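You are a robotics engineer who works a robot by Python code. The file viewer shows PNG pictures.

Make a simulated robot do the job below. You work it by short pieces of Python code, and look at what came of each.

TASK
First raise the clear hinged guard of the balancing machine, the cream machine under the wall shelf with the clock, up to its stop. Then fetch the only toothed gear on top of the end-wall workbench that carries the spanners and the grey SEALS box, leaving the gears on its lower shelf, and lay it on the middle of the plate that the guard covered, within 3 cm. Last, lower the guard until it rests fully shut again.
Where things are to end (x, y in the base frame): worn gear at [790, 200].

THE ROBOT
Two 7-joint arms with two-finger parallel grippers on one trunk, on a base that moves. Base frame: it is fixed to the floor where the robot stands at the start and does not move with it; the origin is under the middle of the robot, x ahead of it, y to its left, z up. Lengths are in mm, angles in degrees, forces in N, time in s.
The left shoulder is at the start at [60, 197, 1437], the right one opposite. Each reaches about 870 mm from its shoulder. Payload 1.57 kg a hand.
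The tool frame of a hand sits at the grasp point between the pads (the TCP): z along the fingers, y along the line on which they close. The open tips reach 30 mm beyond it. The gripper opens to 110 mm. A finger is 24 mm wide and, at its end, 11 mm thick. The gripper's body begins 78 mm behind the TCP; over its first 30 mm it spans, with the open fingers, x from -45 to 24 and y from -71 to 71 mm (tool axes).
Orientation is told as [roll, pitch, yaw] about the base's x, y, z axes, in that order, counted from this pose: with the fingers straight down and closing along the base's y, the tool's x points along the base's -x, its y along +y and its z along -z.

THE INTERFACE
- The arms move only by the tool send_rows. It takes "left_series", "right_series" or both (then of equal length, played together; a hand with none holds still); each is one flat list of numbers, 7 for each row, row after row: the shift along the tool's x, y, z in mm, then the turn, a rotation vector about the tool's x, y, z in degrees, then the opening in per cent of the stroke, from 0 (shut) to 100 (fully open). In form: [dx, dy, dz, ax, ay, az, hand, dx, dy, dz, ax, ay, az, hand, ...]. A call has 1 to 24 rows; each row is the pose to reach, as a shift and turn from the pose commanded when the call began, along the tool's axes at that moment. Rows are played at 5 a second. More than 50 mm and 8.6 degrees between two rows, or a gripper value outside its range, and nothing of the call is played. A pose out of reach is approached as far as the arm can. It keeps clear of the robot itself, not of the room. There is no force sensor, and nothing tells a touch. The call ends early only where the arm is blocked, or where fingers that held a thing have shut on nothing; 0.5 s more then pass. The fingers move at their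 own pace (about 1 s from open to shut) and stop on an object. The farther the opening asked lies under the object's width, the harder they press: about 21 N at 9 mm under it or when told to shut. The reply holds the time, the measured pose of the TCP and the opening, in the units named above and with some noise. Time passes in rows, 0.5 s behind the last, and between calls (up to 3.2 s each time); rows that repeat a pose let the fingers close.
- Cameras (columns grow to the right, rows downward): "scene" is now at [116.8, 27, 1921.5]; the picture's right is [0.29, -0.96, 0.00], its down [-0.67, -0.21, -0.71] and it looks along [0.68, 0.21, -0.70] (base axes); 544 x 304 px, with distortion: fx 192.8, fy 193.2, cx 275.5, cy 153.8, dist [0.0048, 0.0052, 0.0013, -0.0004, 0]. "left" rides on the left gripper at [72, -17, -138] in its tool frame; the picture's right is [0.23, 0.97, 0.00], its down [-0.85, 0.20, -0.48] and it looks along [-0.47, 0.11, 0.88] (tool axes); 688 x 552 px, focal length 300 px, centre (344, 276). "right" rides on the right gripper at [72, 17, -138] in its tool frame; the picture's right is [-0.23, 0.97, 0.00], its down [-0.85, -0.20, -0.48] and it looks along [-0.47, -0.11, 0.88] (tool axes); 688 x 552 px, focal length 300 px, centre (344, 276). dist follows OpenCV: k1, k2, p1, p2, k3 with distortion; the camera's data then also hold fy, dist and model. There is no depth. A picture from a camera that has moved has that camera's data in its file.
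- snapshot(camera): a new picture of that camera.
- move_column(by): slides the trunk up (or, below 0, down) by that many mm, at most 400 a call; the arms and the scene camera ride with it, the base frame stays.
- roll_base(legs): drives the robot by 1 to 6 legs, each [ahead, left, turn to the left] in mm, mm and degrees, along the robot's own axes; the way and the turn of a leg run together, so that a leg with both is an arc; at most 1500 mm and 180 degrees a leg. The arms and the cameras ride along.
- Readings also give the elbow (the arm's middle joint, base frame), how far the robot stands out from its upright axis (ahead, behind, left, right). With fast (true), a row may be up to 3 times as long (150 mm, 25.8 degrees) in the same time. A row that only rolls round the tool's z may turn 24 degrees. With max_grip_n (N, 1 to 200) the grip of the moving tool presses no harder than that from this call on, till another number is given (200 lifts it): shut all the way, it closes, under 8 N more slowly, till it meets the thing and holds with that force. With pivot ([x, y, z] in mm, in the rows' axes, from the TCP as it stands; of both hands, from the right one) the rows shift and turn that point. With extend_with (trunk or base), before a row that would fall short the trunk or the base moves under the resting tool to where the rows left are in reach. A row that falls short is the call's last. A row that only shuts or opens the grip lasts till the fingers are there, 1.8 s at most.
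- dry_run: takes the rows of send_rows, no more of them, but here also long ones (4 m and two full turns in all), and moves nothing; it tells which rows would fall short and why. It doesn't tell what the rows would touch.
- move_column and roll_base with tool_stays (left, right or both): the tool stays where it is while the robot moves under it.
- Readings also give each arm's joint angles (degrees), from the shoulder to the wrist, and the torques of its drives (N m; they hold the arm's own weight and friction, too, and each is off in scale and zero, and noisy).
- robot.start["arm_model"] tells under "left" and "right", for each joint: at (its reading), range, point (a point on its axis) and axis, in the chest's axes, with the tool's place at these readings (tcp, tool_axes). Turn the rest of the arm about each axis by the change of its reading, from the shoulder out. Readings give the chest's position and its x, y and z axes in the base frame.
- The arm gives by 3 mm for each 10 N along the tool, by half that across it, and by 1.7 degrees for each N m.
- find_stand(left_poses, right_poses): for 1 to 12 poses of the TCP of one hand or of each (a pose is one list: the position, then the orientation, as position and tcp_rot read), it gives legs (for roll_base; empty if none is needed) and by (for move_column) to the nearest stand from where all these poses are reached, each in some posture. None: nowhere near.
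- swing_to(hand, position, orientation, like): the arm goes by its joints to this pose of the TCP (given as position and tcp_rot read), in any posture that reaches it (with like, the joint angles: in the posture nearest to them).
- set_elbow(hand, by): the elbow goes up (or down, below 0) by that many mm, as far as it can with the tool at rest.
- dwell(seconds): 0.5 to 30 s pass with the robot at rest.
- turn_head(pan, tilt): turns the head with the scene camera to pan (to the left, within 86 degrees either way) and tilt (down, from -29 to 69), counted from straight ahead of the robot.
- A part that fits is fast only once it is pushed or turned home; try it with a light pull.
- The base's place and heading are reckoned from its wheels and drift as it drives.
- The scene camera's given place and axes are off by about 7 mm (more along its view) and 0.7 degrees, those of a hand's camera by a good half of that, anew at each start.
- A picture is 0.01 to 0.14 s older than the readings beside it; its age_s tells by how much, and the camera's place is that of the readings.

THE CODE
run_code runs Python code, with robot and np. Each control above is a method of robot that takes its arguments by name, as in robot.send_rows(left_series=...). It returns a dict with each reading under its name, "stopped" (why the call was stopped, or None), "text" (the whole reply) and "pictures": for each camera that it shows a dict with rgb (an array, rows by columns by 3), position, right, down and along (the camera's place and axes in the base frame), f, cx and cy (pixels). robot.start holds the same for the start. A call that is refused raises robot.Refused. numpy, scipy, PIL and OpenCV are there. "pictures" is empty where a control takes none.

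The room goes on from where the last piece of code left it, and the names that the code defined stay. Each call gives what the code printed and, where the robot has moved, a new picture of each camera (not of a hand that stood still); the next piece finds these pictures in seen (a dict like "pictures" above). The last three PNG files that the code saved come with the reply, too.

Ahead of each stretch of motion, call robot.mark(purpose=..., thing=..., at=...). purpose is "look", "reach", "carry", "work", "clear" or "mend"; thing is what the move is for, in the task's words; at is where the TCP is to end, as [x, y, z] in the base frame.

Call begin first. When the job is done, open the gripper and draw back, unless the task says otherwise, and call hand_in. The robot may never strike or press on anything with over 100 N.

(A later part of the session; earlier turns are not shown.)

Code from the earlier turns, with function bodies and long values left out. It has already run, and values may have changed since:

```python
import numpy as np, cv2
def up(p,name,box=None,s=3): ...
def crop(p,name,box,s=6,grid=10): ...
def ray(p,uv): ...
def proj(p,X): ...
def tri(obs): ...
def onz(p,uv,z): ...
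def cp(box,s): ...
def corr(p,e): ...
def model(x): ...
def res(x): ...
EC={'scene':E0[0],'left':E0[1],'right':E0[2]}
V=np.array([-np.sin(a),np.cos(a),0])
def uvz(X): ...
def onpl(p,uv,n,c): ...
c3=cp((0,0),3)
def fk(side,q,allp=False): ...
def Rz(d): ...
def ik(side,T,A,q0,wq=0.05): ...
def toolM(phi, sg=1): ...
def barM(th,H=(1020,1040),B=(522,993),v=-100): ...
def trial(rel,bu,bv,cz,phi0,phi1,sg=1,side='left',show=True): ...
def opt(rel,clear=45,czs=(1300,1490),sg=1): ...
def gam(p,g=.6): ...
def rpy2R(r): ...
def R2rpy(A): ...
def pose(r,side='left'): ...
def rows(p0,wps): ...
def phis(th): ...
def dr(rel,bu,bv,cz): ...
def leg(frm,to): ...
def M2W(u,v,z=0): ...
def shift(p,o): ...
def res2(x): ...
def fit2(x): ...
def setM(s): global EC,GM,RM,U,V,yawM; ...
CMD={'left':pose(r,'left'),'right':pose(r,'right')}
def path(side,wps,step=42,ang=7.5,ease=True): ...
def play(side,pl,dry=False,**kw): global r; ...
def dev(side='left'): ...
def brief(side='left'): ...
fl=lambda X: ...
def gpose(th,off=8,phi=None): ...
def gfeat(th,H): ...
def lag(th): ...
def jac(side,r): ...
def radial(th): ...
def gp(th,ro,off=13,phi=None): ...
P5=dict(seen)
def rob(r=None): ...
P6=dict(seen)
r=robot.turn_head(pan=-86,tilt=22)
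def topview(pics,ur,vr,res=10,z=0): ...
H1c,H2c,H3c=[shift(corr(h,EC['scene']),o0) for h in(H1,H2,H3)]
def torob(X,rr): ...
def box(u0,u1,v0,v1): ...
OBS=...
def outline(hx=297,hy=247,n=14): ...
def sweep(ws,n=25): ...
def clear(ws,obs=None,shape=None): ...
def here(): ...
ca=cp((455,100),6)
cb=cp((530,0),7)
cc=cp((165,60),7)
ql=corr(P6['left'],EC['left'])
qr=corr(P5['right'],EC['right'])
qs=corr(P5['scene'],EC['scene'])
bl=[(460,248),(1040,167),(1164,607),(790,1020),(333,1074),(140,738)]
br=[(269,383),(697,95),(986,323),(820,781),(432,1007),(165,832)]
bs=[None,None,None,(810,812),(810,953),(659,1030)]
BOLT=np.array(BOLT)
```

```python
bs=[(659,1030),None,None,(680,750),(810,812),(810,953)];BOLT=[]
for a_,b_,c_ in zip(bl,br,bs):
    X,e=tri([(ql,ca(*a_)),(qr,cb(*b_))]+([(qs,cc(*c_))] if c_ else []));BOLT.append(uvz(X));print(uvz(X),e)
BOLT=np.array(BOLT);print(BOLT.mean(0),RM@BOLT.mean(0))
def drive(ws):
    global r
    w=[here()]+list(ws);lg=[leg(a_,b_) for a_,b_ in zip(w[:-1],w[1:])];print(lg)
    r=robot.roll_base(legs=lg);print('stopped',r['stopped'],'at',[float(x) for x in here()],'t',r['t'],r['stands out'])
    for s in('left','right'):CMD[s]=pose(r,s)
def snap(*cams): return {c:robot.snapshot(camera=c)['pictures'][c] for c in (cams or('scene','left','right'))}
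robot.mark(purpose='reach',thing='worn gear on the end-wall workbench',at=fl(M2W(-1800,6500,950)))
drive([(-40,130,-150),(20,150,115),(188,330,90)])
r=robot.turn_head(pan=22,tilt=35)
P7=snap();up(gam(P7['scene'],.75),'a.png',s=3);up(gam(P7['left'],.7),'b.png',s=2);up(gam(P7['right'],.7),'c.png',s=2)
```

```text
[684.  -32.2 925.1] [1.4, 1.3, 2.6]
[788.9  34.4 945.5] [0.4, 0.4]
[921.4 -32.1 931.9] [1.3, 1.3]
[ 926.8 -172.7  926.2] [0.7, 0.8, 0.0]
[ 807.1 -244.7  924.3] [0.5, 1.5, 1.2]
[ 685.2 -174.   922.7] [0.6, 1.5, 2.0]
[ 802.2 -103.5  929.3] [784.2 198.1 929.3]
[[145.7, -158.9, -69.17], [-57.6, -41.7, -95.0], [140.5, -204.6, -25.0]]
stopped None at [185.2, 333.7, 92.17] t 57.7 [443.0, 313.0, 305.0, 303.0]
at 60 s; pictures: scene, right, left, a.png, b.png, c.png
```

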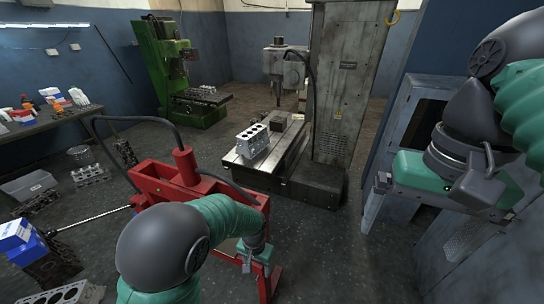

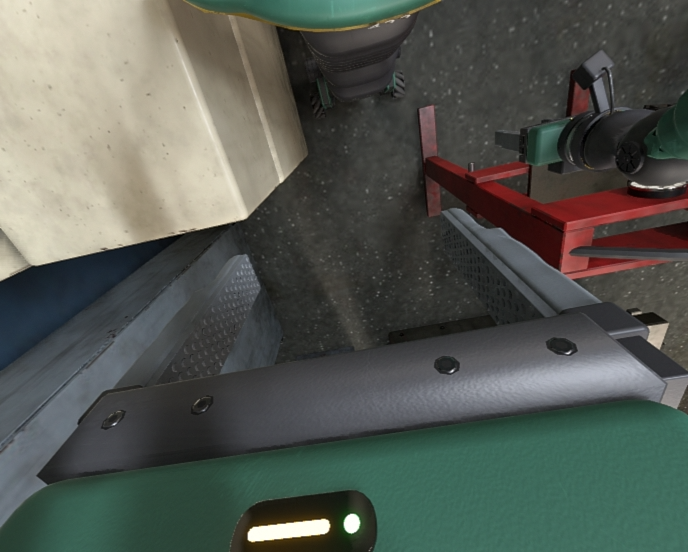

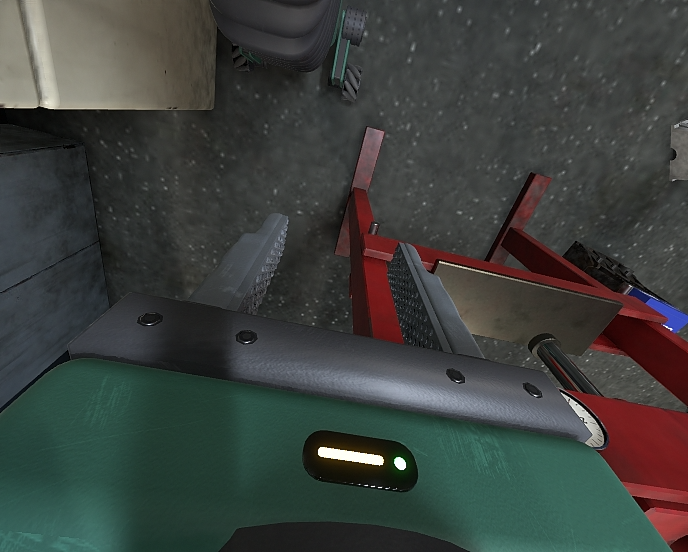

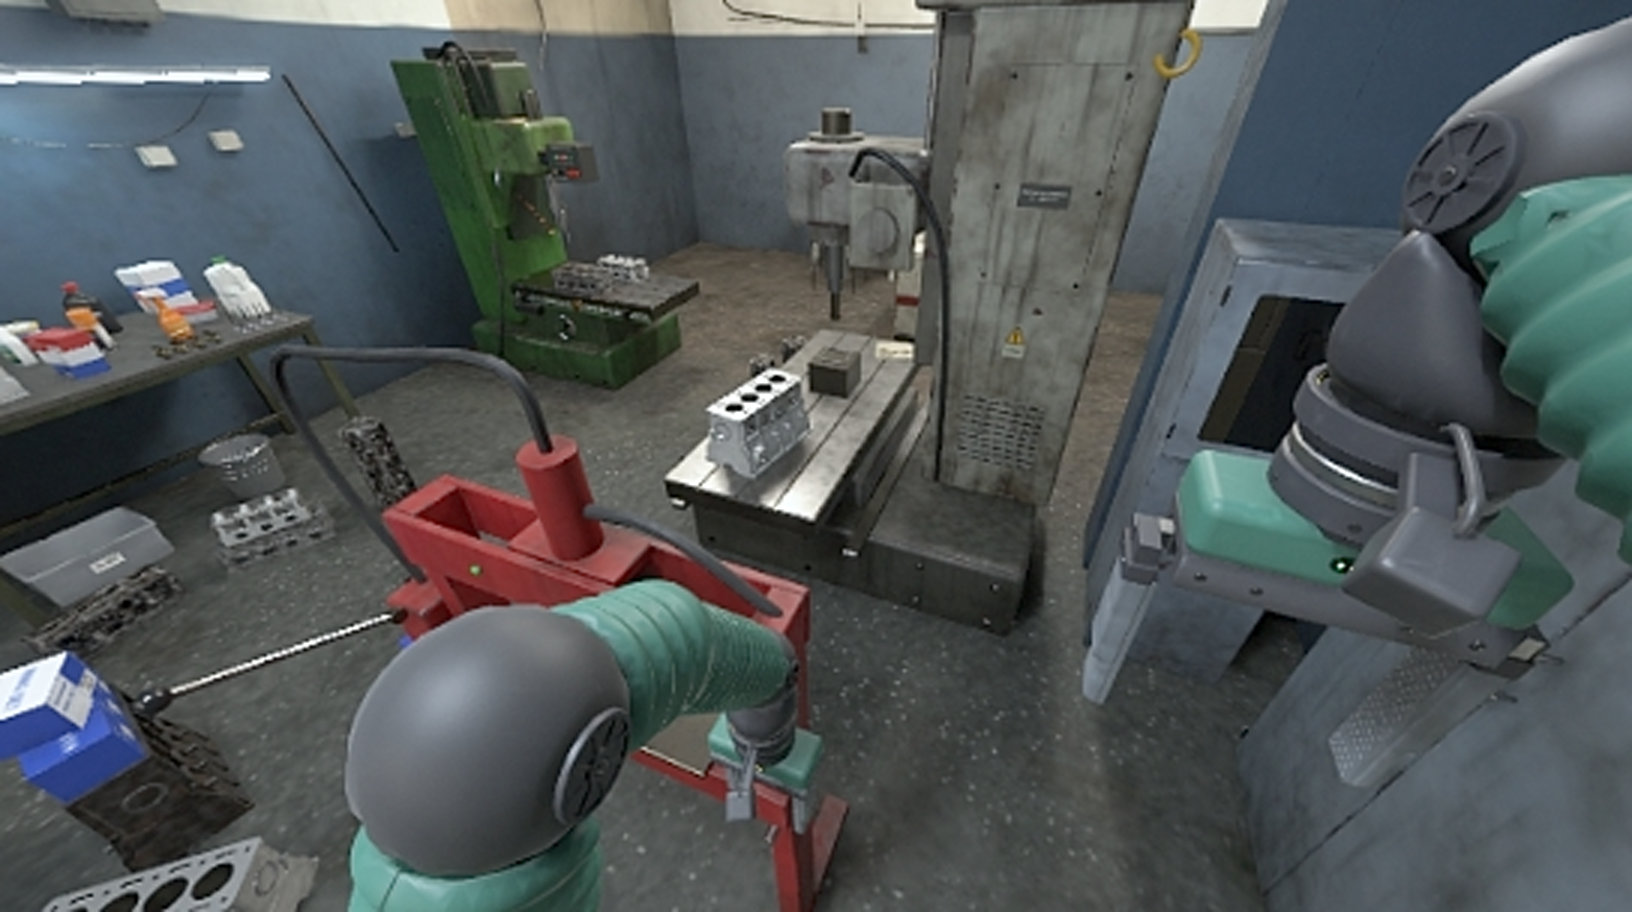

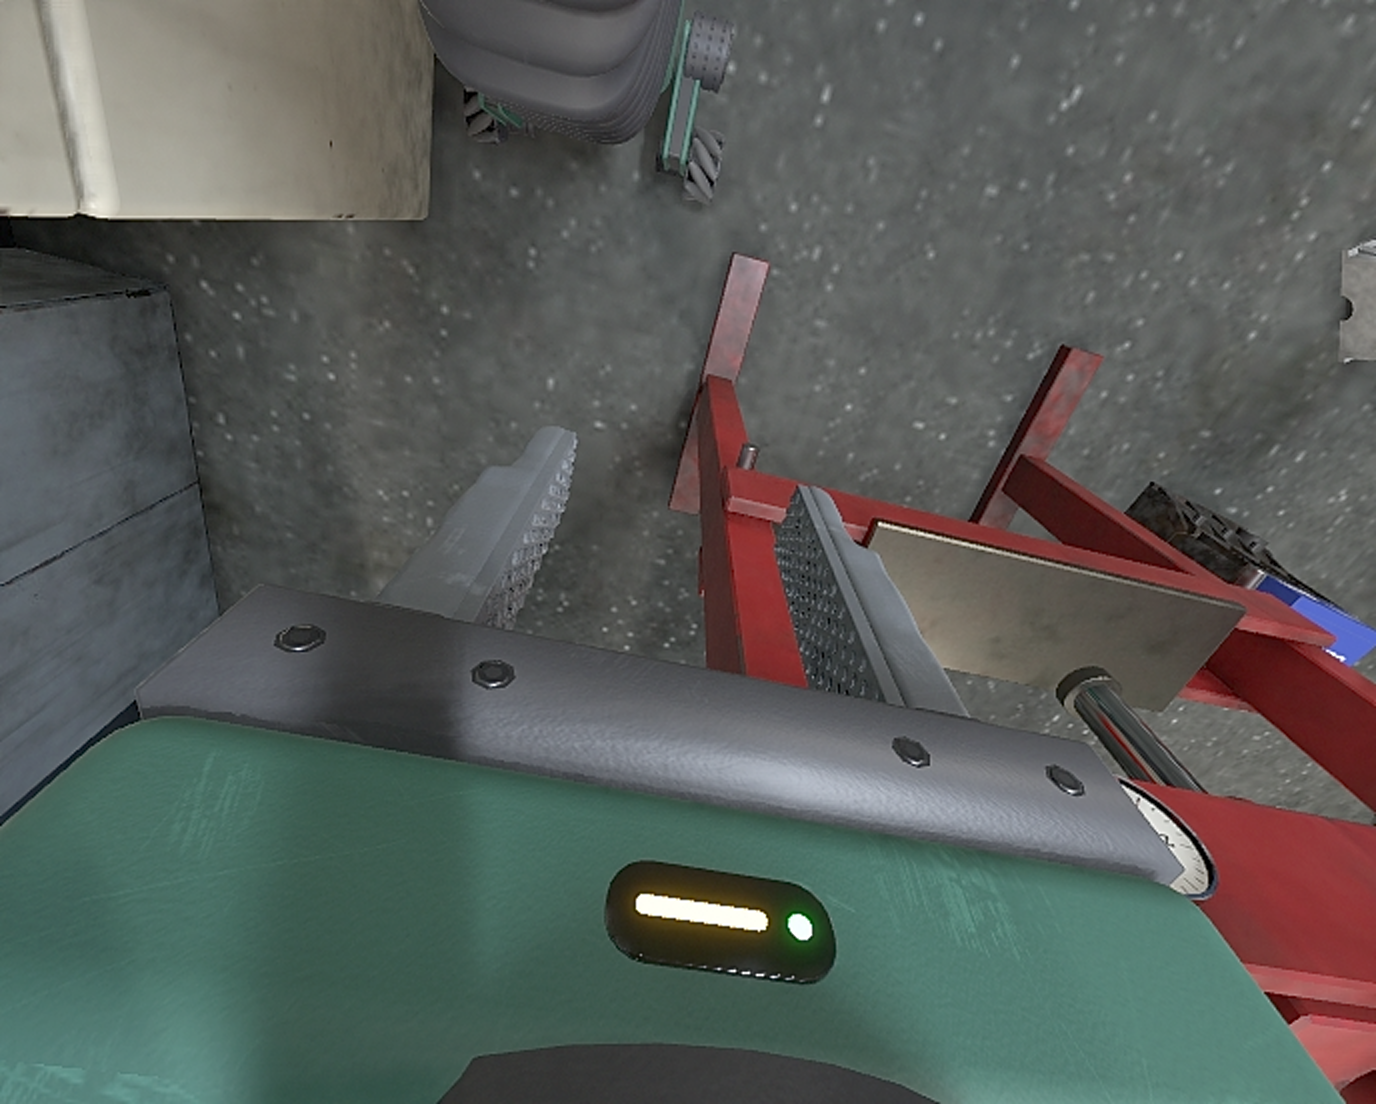

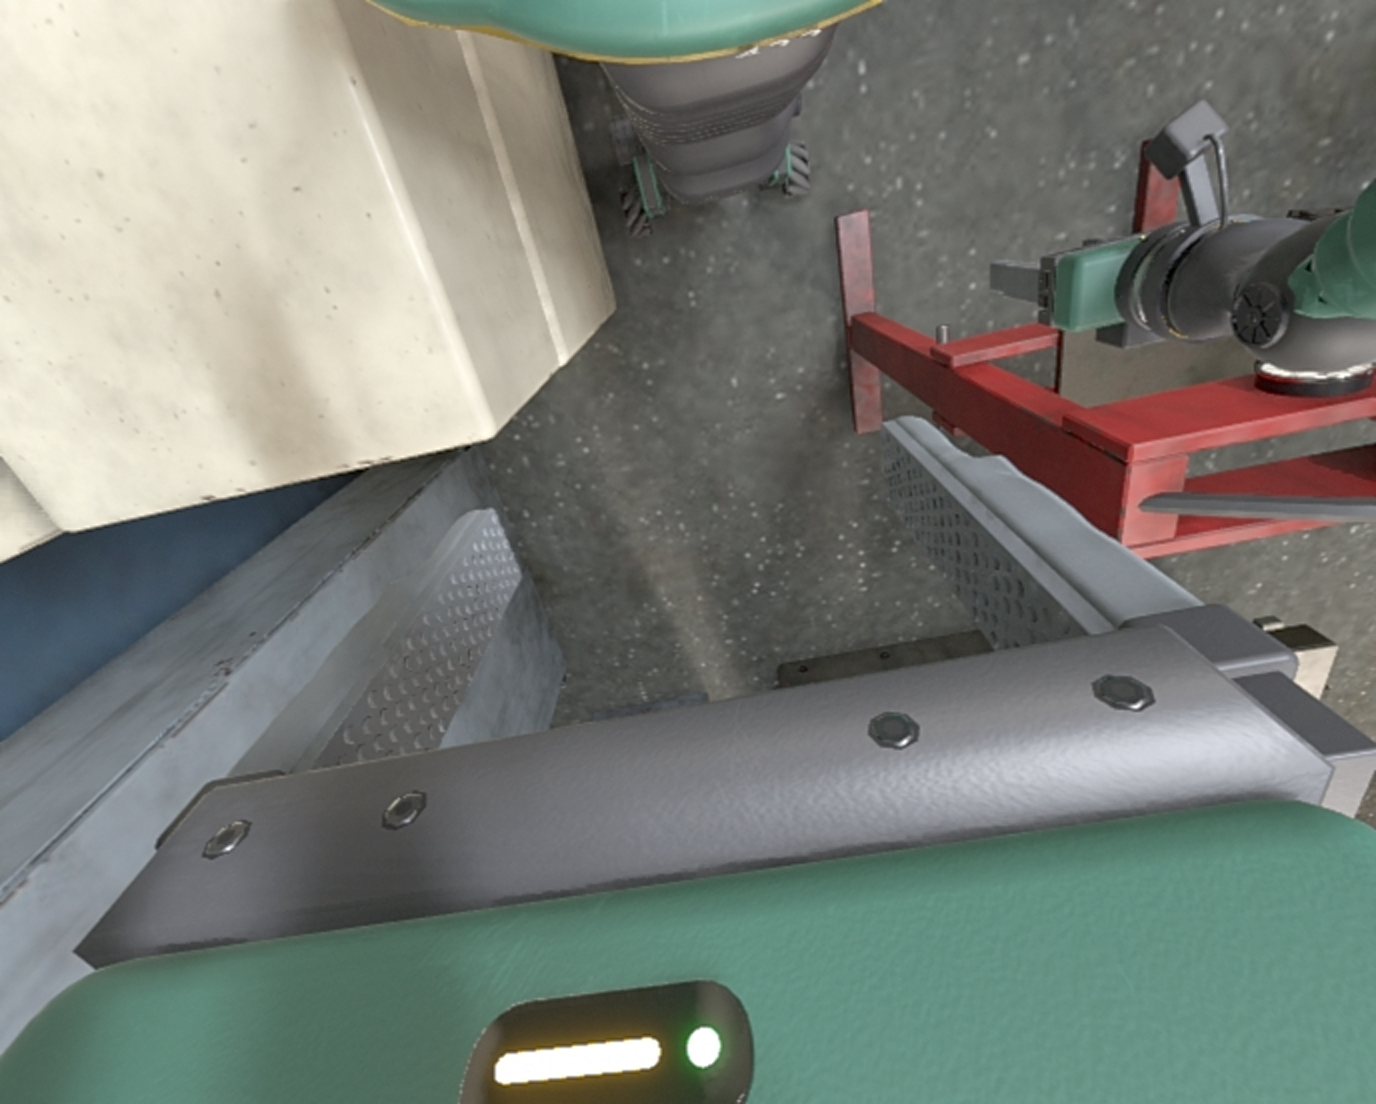

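```python
def C(P): return {k:corr(p,EC[k]) for k,p in P.items()}
Q=C(P7);c2=cp((0,0),2)
def show(cam,cf,items,Q_=None):
    for n,q,z in items:print(cam,n,uvz(onz((Q_ or Q)[cam],cf(*q),z)))
show('left',c2,[('mach corner',(428,219),0),('mach edge',(434,50),0),('foot1 near',(733,253),40),('foot1 far',(669,508),40),('foot2 near',(1063,345),40),('cab',(168,288),0),('cab2',(217,610),0)])
show('right',c2,[('mach corner',(616,308),0),('mach edge',(556,60),0),('foot1 near',(838,217),40),('foot1 far',(857,433),40),('mill base',(778,664),0),('mill base',(980,631),0),('cab far',(566,675),0),('cab3',(706,694),0)])
show('scene',c3,[('mill base R',(1008,634),0),('mill base mid',(810,585),0),('foot1 far',(848,800),40),('cab far',(1240,737),0),('green base',(615,388),0),('green base',(681,346),0),('green base',(478,360),0),('room corner',(699,243),0),('bench leg',(362,420),0),('head up',(405,510),0),('head2',(333,535),0),('blk',(255,808),0)])
for n,obs in{'press top':[(Q['right'],c2(1129,446)),(Q['scene'],c3(790,630))],'press top far':[(Q['right'],c2(1122,560)),(Q['scene'],c3(809,587))],'table NL':[(Q['right'],c2(1336,643)),(Q['scene'],c3(666,480))],'table FL':[(H2c,c3(310,516)),(Q['scene'],c3(822,329))],'knob':[(Q['right'],c2(1270,622)),(Q['scene'],c3(678,503))]}.items():
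    X,e=tri(obs);print(n,uvz(X),e)
for z in(500,600,700,800):show('scene',c3,[('table NL',(666,480),z),('table NR',(815,520),z),('table FL',(822,329),z)])
```

```text
left mach corner [498.4 791.5   0. ]
left mach edge [503.7 508.    0. ]
left foot1 near [-131.1  684.4   40. ]
left foot1 far [-146.2 1283.2   40. ]
left foot2 near [-894.4  667.    40. ]
left cab [1040.6 1075.7   -0. ]
left cab2 [1027.9 1955.8    0. ]
right mach corner [500.2 789.1   0. ]
right mach edge [500.4 220.1   0. ]
right foot1 near [-131.2  685.5   40. ]
right foot1 far [-141.1 1278.9   40. ]
right mill base [ 211.4 2157.2    0. ]
right mill base [-550.2 2149.5    0. ]
right cab far [1033.5 2049.3    0. ]
right cab3 [ 512.9 2251.7    0. ]
scene mill base R [ 213.4 2178.9    0. ]
scene mill base mid [-658.8 2096.6   -0. ]
scene foot1 far [-150.8 1290.7   40. ]
scene cab far [1036.2 2058.    -0. ]
scene green base [-2738.5  3246.7     0. ]
scene green base [-2725.5  4037.3     0. ]
scene green base [-4032.4  3191.6     0. ]
scene room corner [-4328.1  6705.3     0. ]
scene bench leg [-3964.5  2243.4     0. ]
scene head up [-2849.2  1731.3     0. ]
scene head2 [-2996.5  1460.      0. ]
scene blk [-1896.8   547.      0. ]
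press top [ -89.9  877.9 1358.5] [16.9, 16.9]
press top far [-139.9 1032.8 1281.6] [3.2, 3.2]
table NL [-1126.1  1826.7   646.5] [1.6, 1.6]
table FL [-935.2 2888.2  868.6] [13.0, 13.0]
knob [-1243.6  1995.5   360.7] [6.0, 6.0]
scene table NL [-1266.1  1978.6   500. ]
scene table NR [-579.6 1995.3  500. ]
scene table FL [-1314.1  3720.7   500. ]
scene table NL [-1171.4  1876.5   600. ]
scene table NR [-531.  1892.1  600. ]
scene table FL [-1216.1  3501.5   600. ]
scene table NL [-1076.7  1774.4   700. ]
scene table NR [-482.5 1788.9  700. ]
scene table FL [-1118.2  3282.4   700. ]
scene table NL [-982.  1672.3  800. ]
scene table NR [-433.9 1685.7  800. ]
scene table FL [-1020.3  3063.2   800. ]
at 60 s; pictures: none, as the robot has not moved
```

```python
X,e=tri([(shift(H2c,[5,0,.8]),c3(595,218)),(Q['scene'],c3(1177,55))]);print('hook',uvz(X),e)
for v in(1500,1800,2100,2300):print(uvz(onpl(Q['scene'],c3(1177,77),V,v)),uvz(onpl(shift(H2c,[5,0,.8]),c3(595,233),V,v)),uvz(onpl(shift(H2c,[5,0,.8]),c3(615,155),V,v)))
for z in(560,600):show('right',c2,[('knob',(1270,617),z)]);show('scene',c3,[('knob',(678,505),z),('knob2',(850,555),z)])
OBS={'machine':box(500,1200,-1070,792),'foot1':box(-230,-130,680,1285),'foot2':box(-1010,-895,665,1275),'mill':box(-1200,215,2100,2800),'cab':box(510,1100,2240,2900),'blk':box(-1700,-1250,900,1400)}
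OBS2={'table':box(-1130,-500,1790,3400),'press':box(-1000,-135,880,1110)}
W1=[(188,900,91),(195,1260,91),(-150,1603,180.9),(-1450,1585,180.9),(-1820,1960,91)]
print(clear([here()]+W1));print(clear([here()]+W1,OBS2,outline(240,150)))
crop(gam(P7['scene'],.7),'a.png',(200,0,420,230),s=6,grid=20);
```

```text
hook [ 212.2 1862.4 1971.2] [2.6, 2.6]
[ 201.  1500.  1953.4] [ 181.9 1500.  1937.9] [ 243.9 1500.  2087.7]
[ 217.8 1800.  1943.4] [ 203.3 1800.  1933. ] [ 278.4 1800.  2114.5]
[ 234.5 2100.  1933.5] [ 224.7 2100.  1928. ] [ 312.9 2100.  2141.2]
[ 245.7 2300.  1926.9] [ 239.  2300.  1924.8] [ 335.9 2300.  2159. ]
right knob [-1033.7  1788.5   560. ]
scene knob [-1070.8  1804.5   560. ]
scene knob2 [-363.4 1815.2  560. ]
right knob [-993.5 1752.4  600. ]
scene knob [-1036.8  1766.9   600. ]
scene knob2 [-349.2 1777.2  600. ]
{'machine': (56, 192, 1080, 91), 'foot1': (57, 184, 404, 92), 'foot2': (69, -854, 1593, 181), 'mill': (182, 2, 1568, 155), 'cab': (518, -105, 1600, 173), 'blk': (-126, -1614, 1625, 155)}
{'table': (42, -746, 1595, 181), 'press': (164, 185, 640, 92)}
at 60 s; pictures: a.png
```

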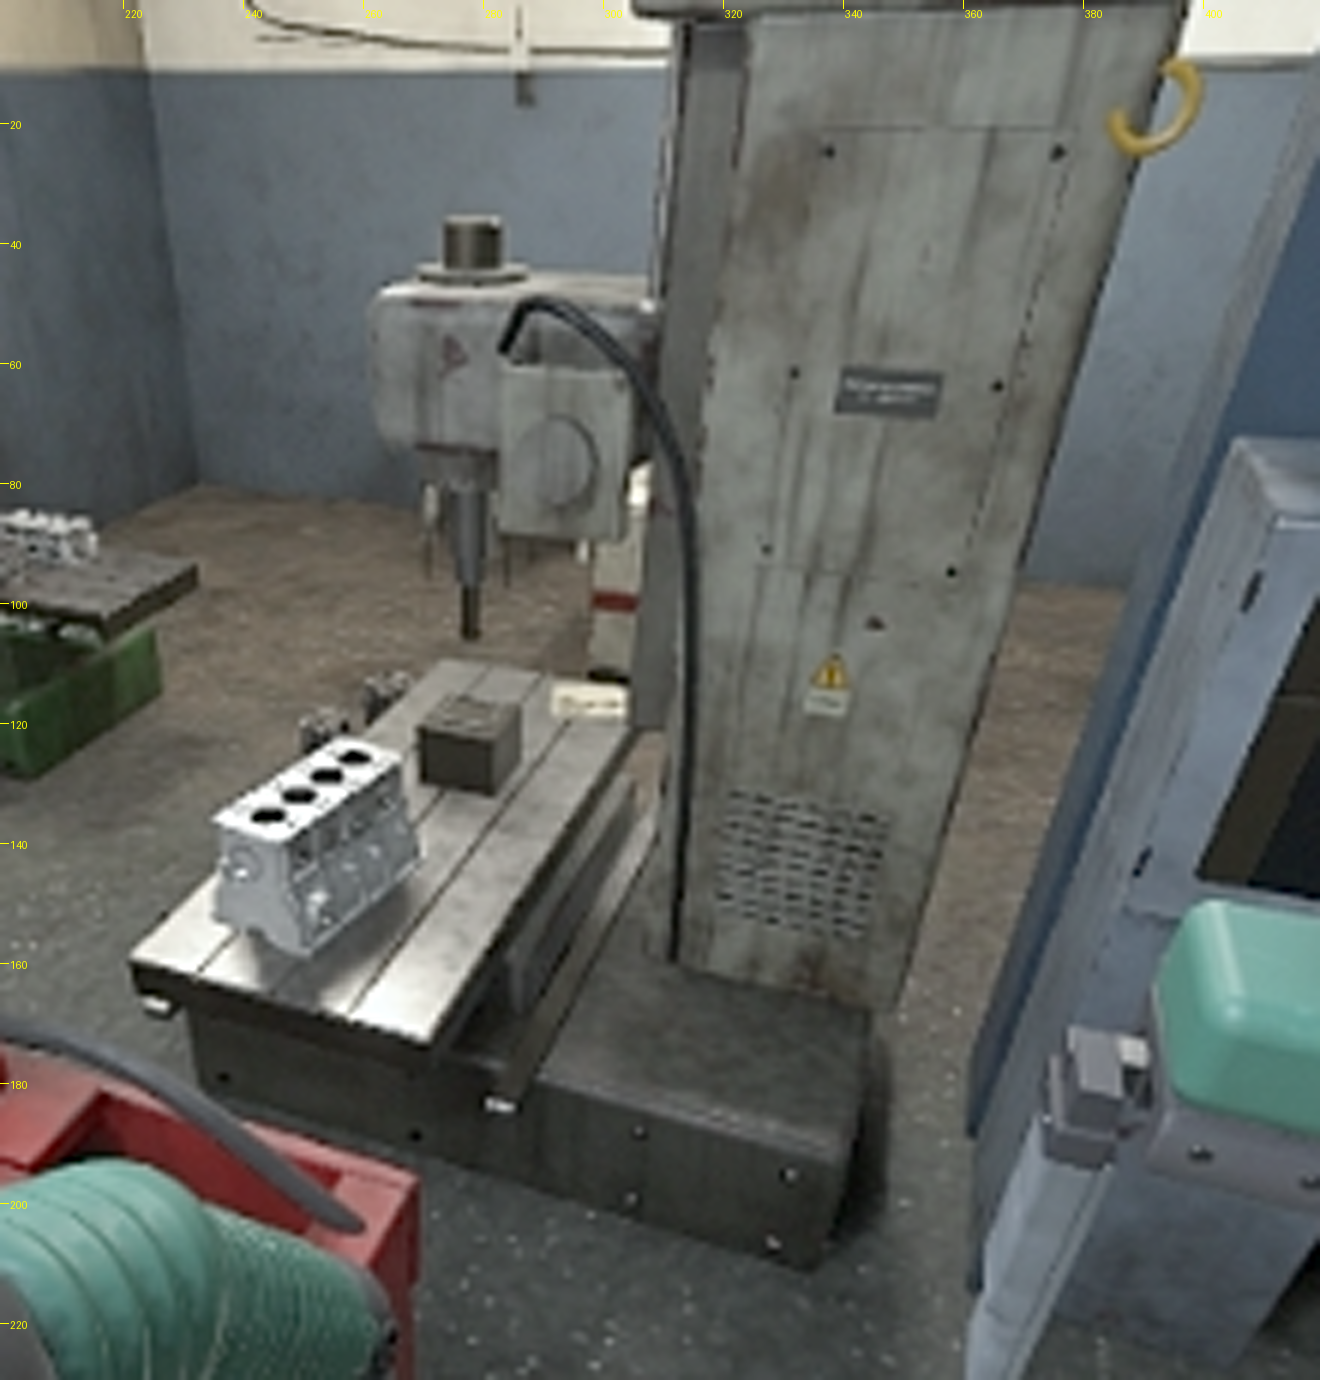

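```python
o,Rb=rob();Tr=o+Rb@[375,-130,1500]
pl=path('right',[(Tr,CMD['right'][1],100)])
d=play('right',pl,dry=True)
if 'every row' in d['text']:
    robot.mark(purpose='clear',thing='right arm, from the hanging hoist hook',at=fl(Tr))
    play('right',pl);print(r['right_elbow'],r['stands out'])
    robot.mark(purpose='reach',thing='worn gear on the end-wall workbench',at=fl(M2W(-1800,6500,950)))
    drive([(188,800,91),(197,1260,91),(-100,1600,180.9)])
    if not r['stopped']:
        r=robot.turn_head(pan=-22,tilt=38)
    P8=snap();up(gam(P8['scene'],.75),'a.png',s=3);up(gam(P8['left'],.7),'b.png',s=2);up(gam(P8['right'],.7),'c.png',s=2)
```

```text
7 every row is in reach
[196.5, 518.6, 1799.6] [442.0, 313.0, 305.0, 303.0]
[[466.0, -16.2, -1.17], [459.8, -17.0, 0.0], [499.6, -42.1, 89.9]]
stopped None at [-95.7, 1602.6, -178.93] t 72.1 [443.0, 325.0, 304.0, 308.0]
at 74 s; pictures: scene, right, left, a.png, b.png, c.png
```

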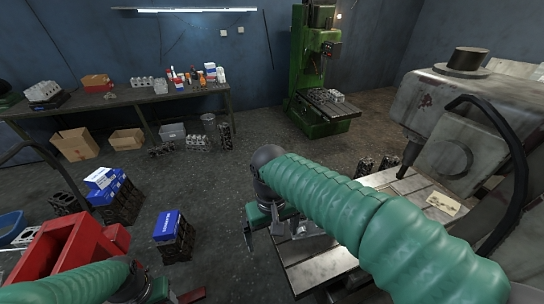

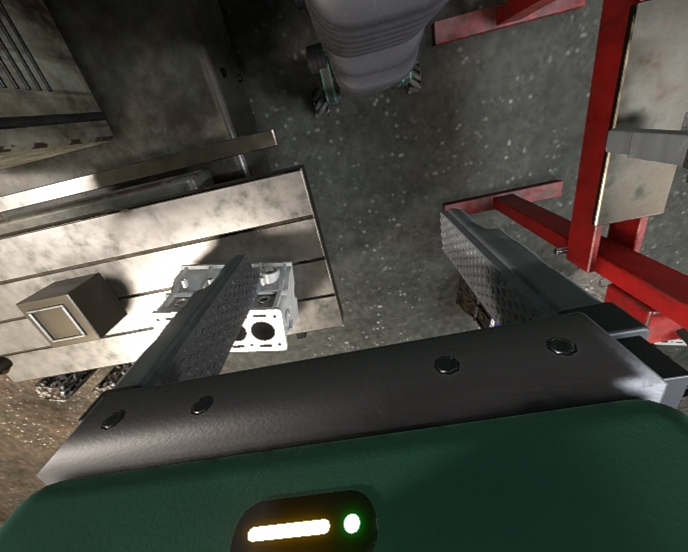

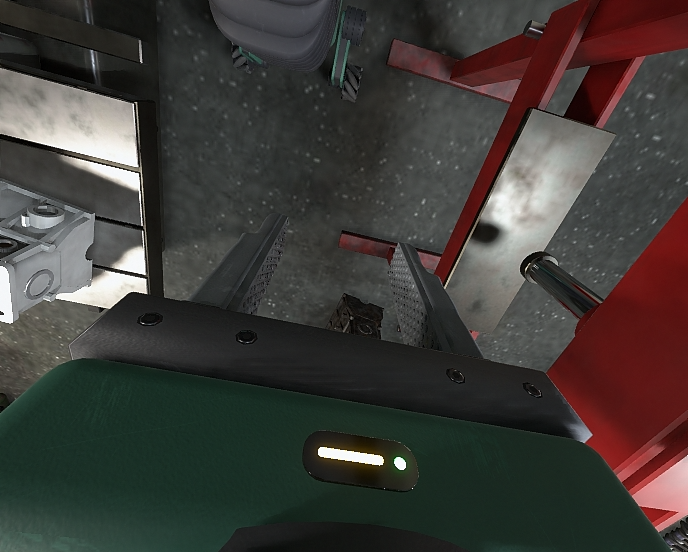

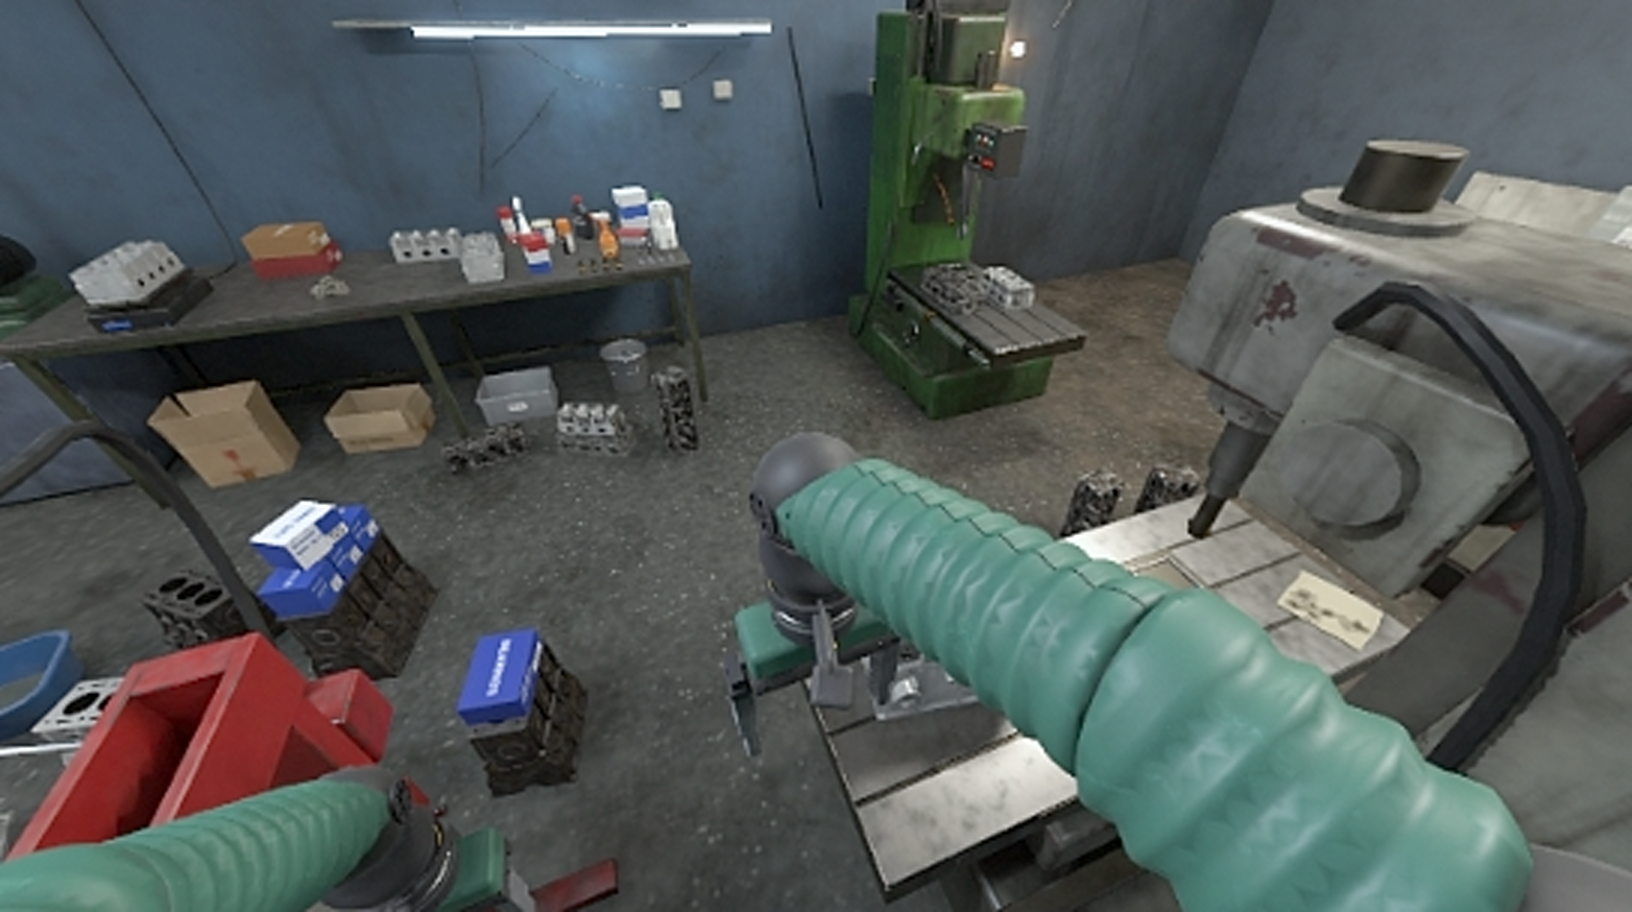

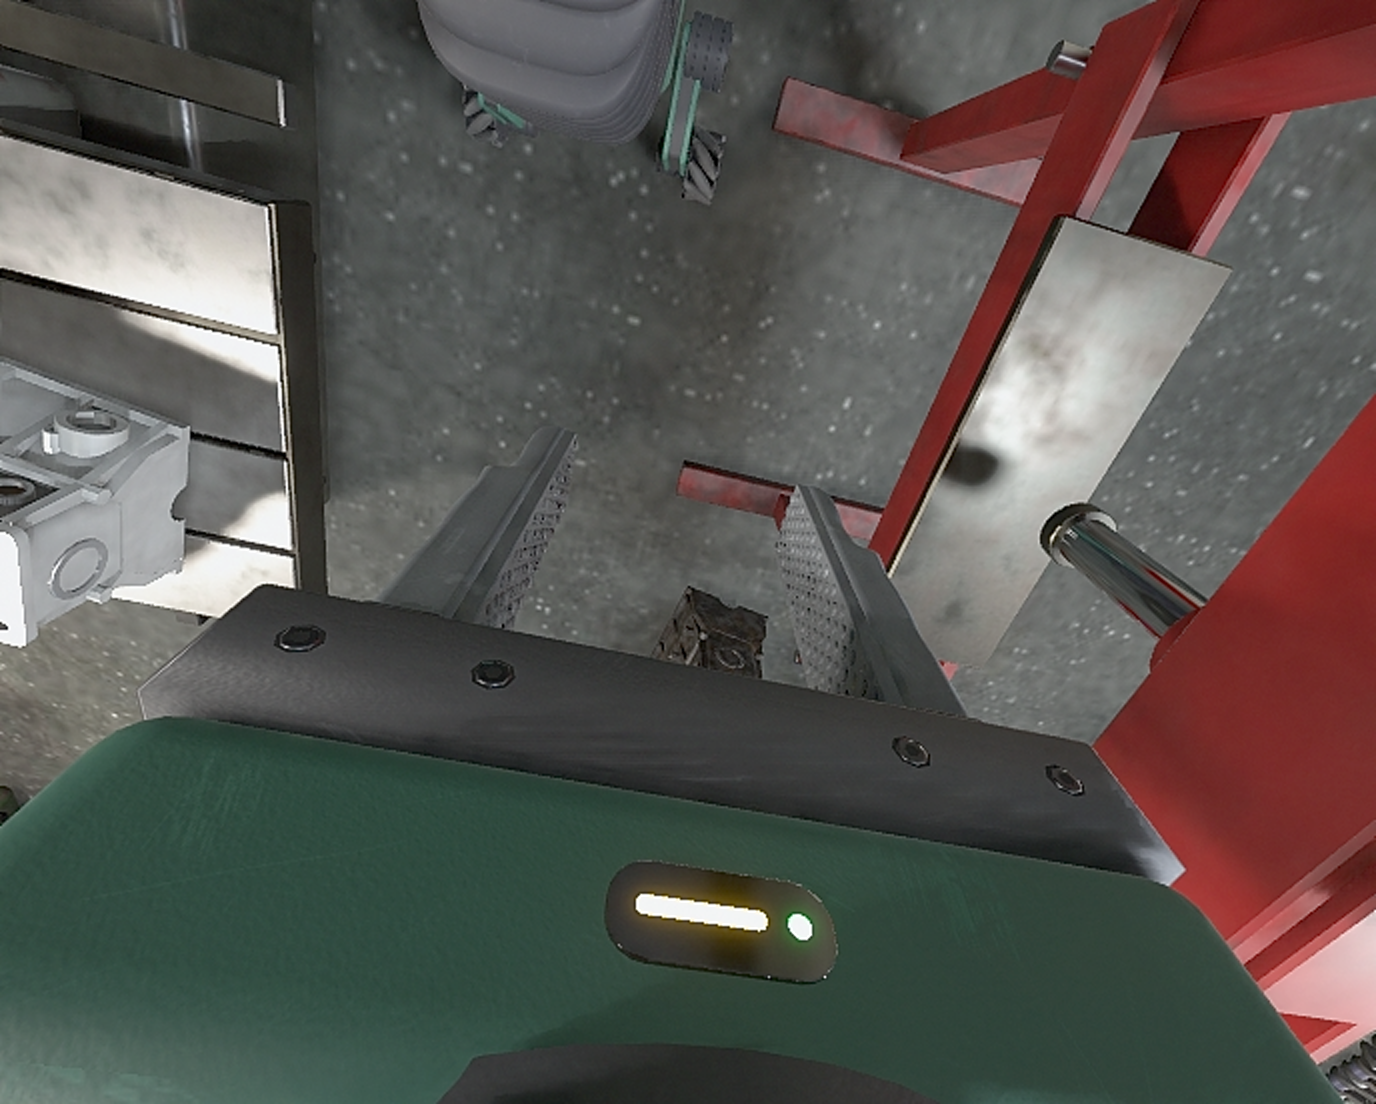

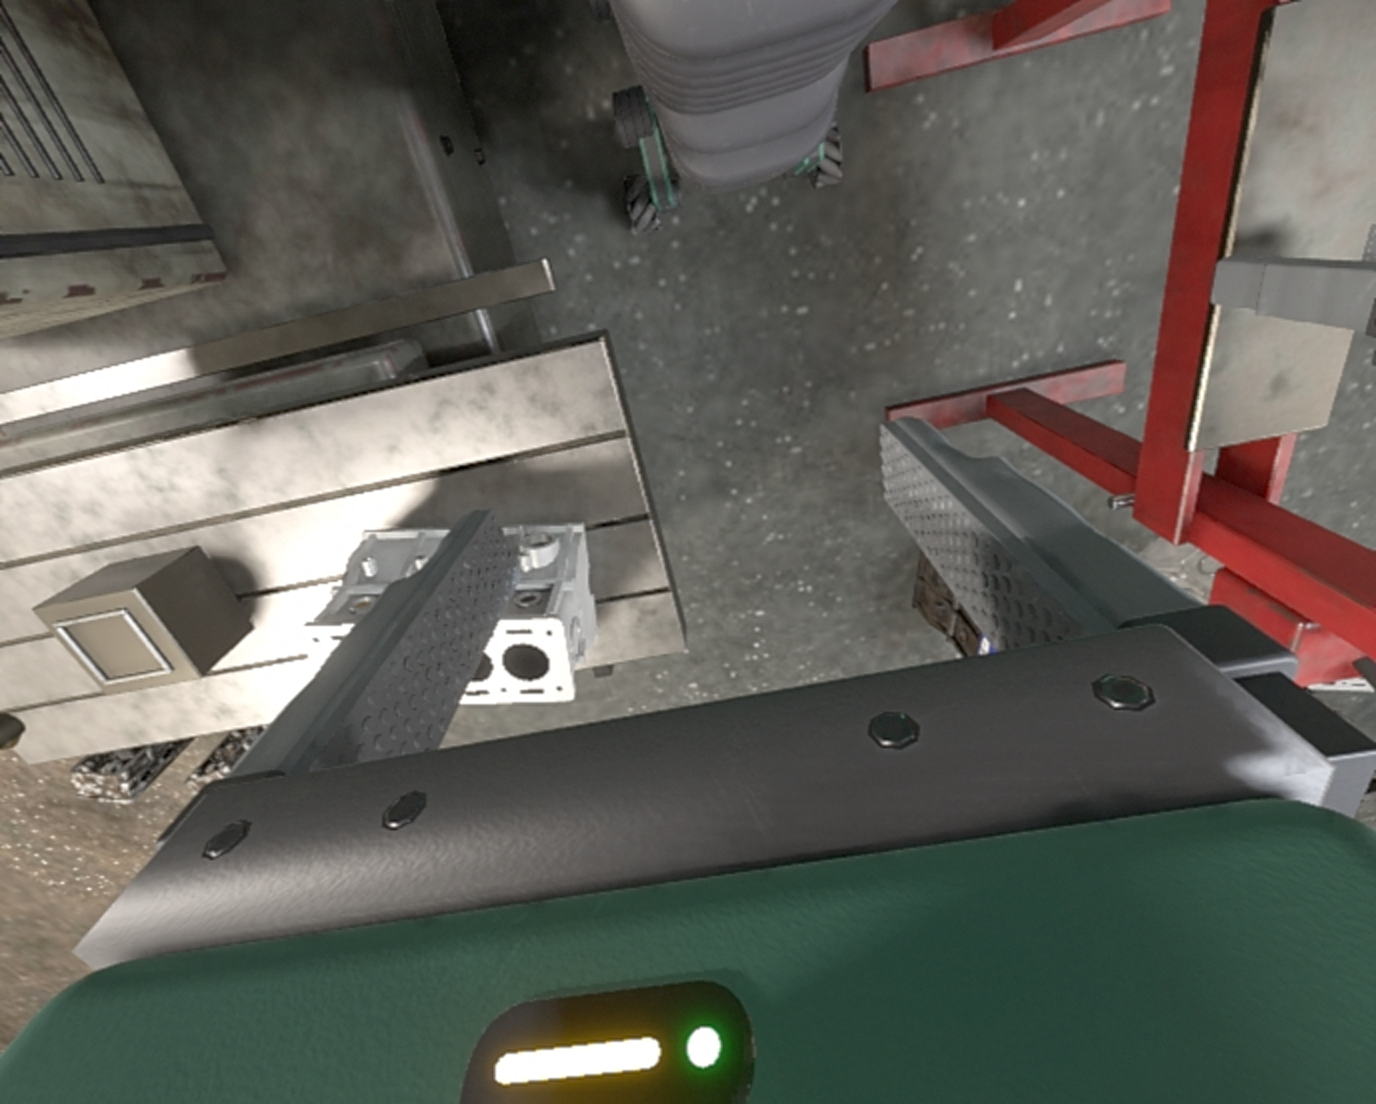

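```python
Q=C(P8)
for n,obs in{'table NR':[(Q['right'],c2(606,331)),(Q['left'],c2(274,203)),(Q['scene'],c3(888,897))],'table NL':[(Q['right'],c2(688,648)),(C(P7)['scene'],c3(666,480))],'bar':[(Q['right'],c2(553,289)),(Q['left'],c2(283,126))],'blk':[(Q['left'],c2(690,587)),(Q['scene'],c3(575,782))]}.items():
    X,e=tri(obs);print(n,uvz(X),e)
show('left',c2,[('foot1',(788,77),40),('foot1',(774,130),40),('foot2',(683,463),40),('foot2',(677,493),40),('blk',(690,587),0),('blk',(652,655),0)])
show('right',c2,[('foot1',(864,46),40),('foot2',(886,409),40),('blk',(912,607),0)])
show('scene',c3,[('blk near',(575,782),0),('blk far',(587,705),0),('green base',(930,422),0),('green base',(1045,397),0),('head up',(698,450),0),('corner',(1178,258),0)])
Q7=C(P7)
for n,obs in{'gtable N':[(Q['scene'],c3(993,352)),(Q7['scene'],c3(652,308))],'gtable F':[(Q['scene'],c3(1085,336)),(Q7['scene'],c3(698,281))],'head1':[(Q['scene'],c3(1100,482)),(Q7['scene'],c3(762,361)),(Q['right'],c2(225,765))],'head2':[(Q['scene'],c3(1174,477)),(Q7['scene'],c3(793,342)),(Q['right'],c2(105,785))],'mill head':[(Q['scene'],c3(1218,218)),(Q7['scene'],c3(788,148))]}.items():
    X,e=tri(obs);print(n,uvz(X),e)
im,d,px=topview([Q7['scene'],Q['scene']],(-4500,500),(0,7000),res=5);im.save('a.png')
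```

```text
table NR [-516.9 1876.9  607.9] [3.8, 6.1, 4.8]
table NL [-1174.6  1880.6   595.8] [0.6, 0.6]
bar [-446.7 1986.3  388.9] [1.5, 1.5]
blk [-1292.7  1171.2    -4.1] [3.4, 3.4]
left foot1 [-149.6 1277.4   40. ]
left foot1 [-232.4 1277.1   40. ]
left foot2 [-925.7 1281.8   40. ]
left foot2 [-1006.7  1277.     40. ]
left blk [-1293.3  1169.5     0. ]
left blk [-1556.1  1220.1     0. ]
right foot1 [-152.3 1289.    40. ]
right foot2 [-925.1 1288.3   40. ]
right blk [-1609.3  1232.8     0. ]
scene blk near [-1287.4  1174.6     0. ]
scene blk far [-1547.2  1225.3     0. ]
scene green base [-2670.5  3250.     -0. ]
scene green base [-2651.4  4072.      0. ]
scene head up [-2901.3  1895.2     0. ]
scene corner [-4272.2  6890.4     0. ]
gtable N [-2356.4  3354.3   608.4] [6.6, 6.6]
gtable F [-2377.7  3937.    595.7] [22.4, 22.4]
head1 [-1563.   3417.7   341.3] [14.7, 39.4, 47.8]
head2 [-1492.3  3736.3   368.1] [21.7, 40.8, 21.6]
mill head [-992.  2699.7 1672.6] [3.3, 3.3]
at 74 s; pictures: a.png
```

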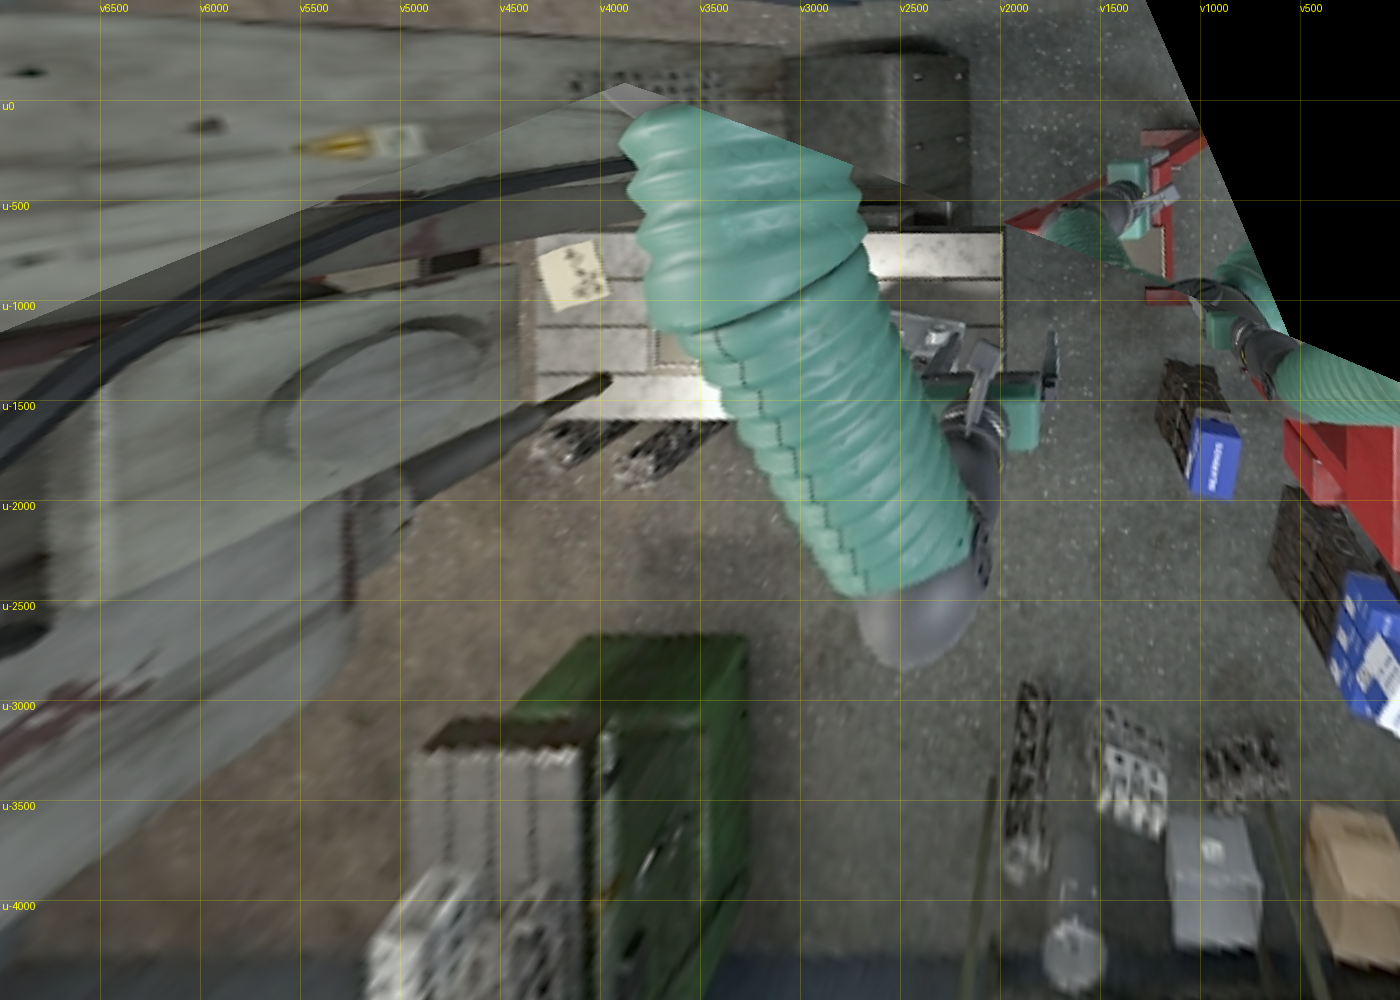

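```python
OBS={'foot1':box(-235,-148,680,1287),'foot2':box(-1010,-920,665,1287),'mill':box(-1250,215,2130,2800),'blk':box(-1680,-1285,900,1240),'hd':box(-3050,-2880,1700,1920)}
OBS2={'table':box(-1180,-510,1875,3500)}
W2=[(-1400,1625,178),(-1930,2260,90)]
ca_,cb_=clear([here()]+W2),clear([here()]+W2,OBS2,outline(240,150));print(ca_,cb_)
if min(v[0] for v in list(ca_.values())+list(cb_.values()))>50:
    drive(W2)
    if not r['stopped']: r=robot.turn_head(pan=0,tilt=25)
    P9=snap();up(gam(P9['scene'],.75),'a.png',s=3)
```

```text
{'foot1': (67, -96, 1603, -179), 'foot2': (71, -639, 1603, -180), 'mill': (263, -1346, 1623, -182), 'blk': (99, -1548, 1660, 163), 'hd': (665, -1858, 1930, 123)} {'table': (108, -1400, 1625, 178)}
[[1304.6, -11.8, -3.07], [912.0, -66.2, -88.0]]
stopped None at [-1939.0, 2244.0, 91.67] t 85.1 [443.0, 328.0, 298.0, 288.0]
at 86 s; pictures: scene, right, left, a.png
```

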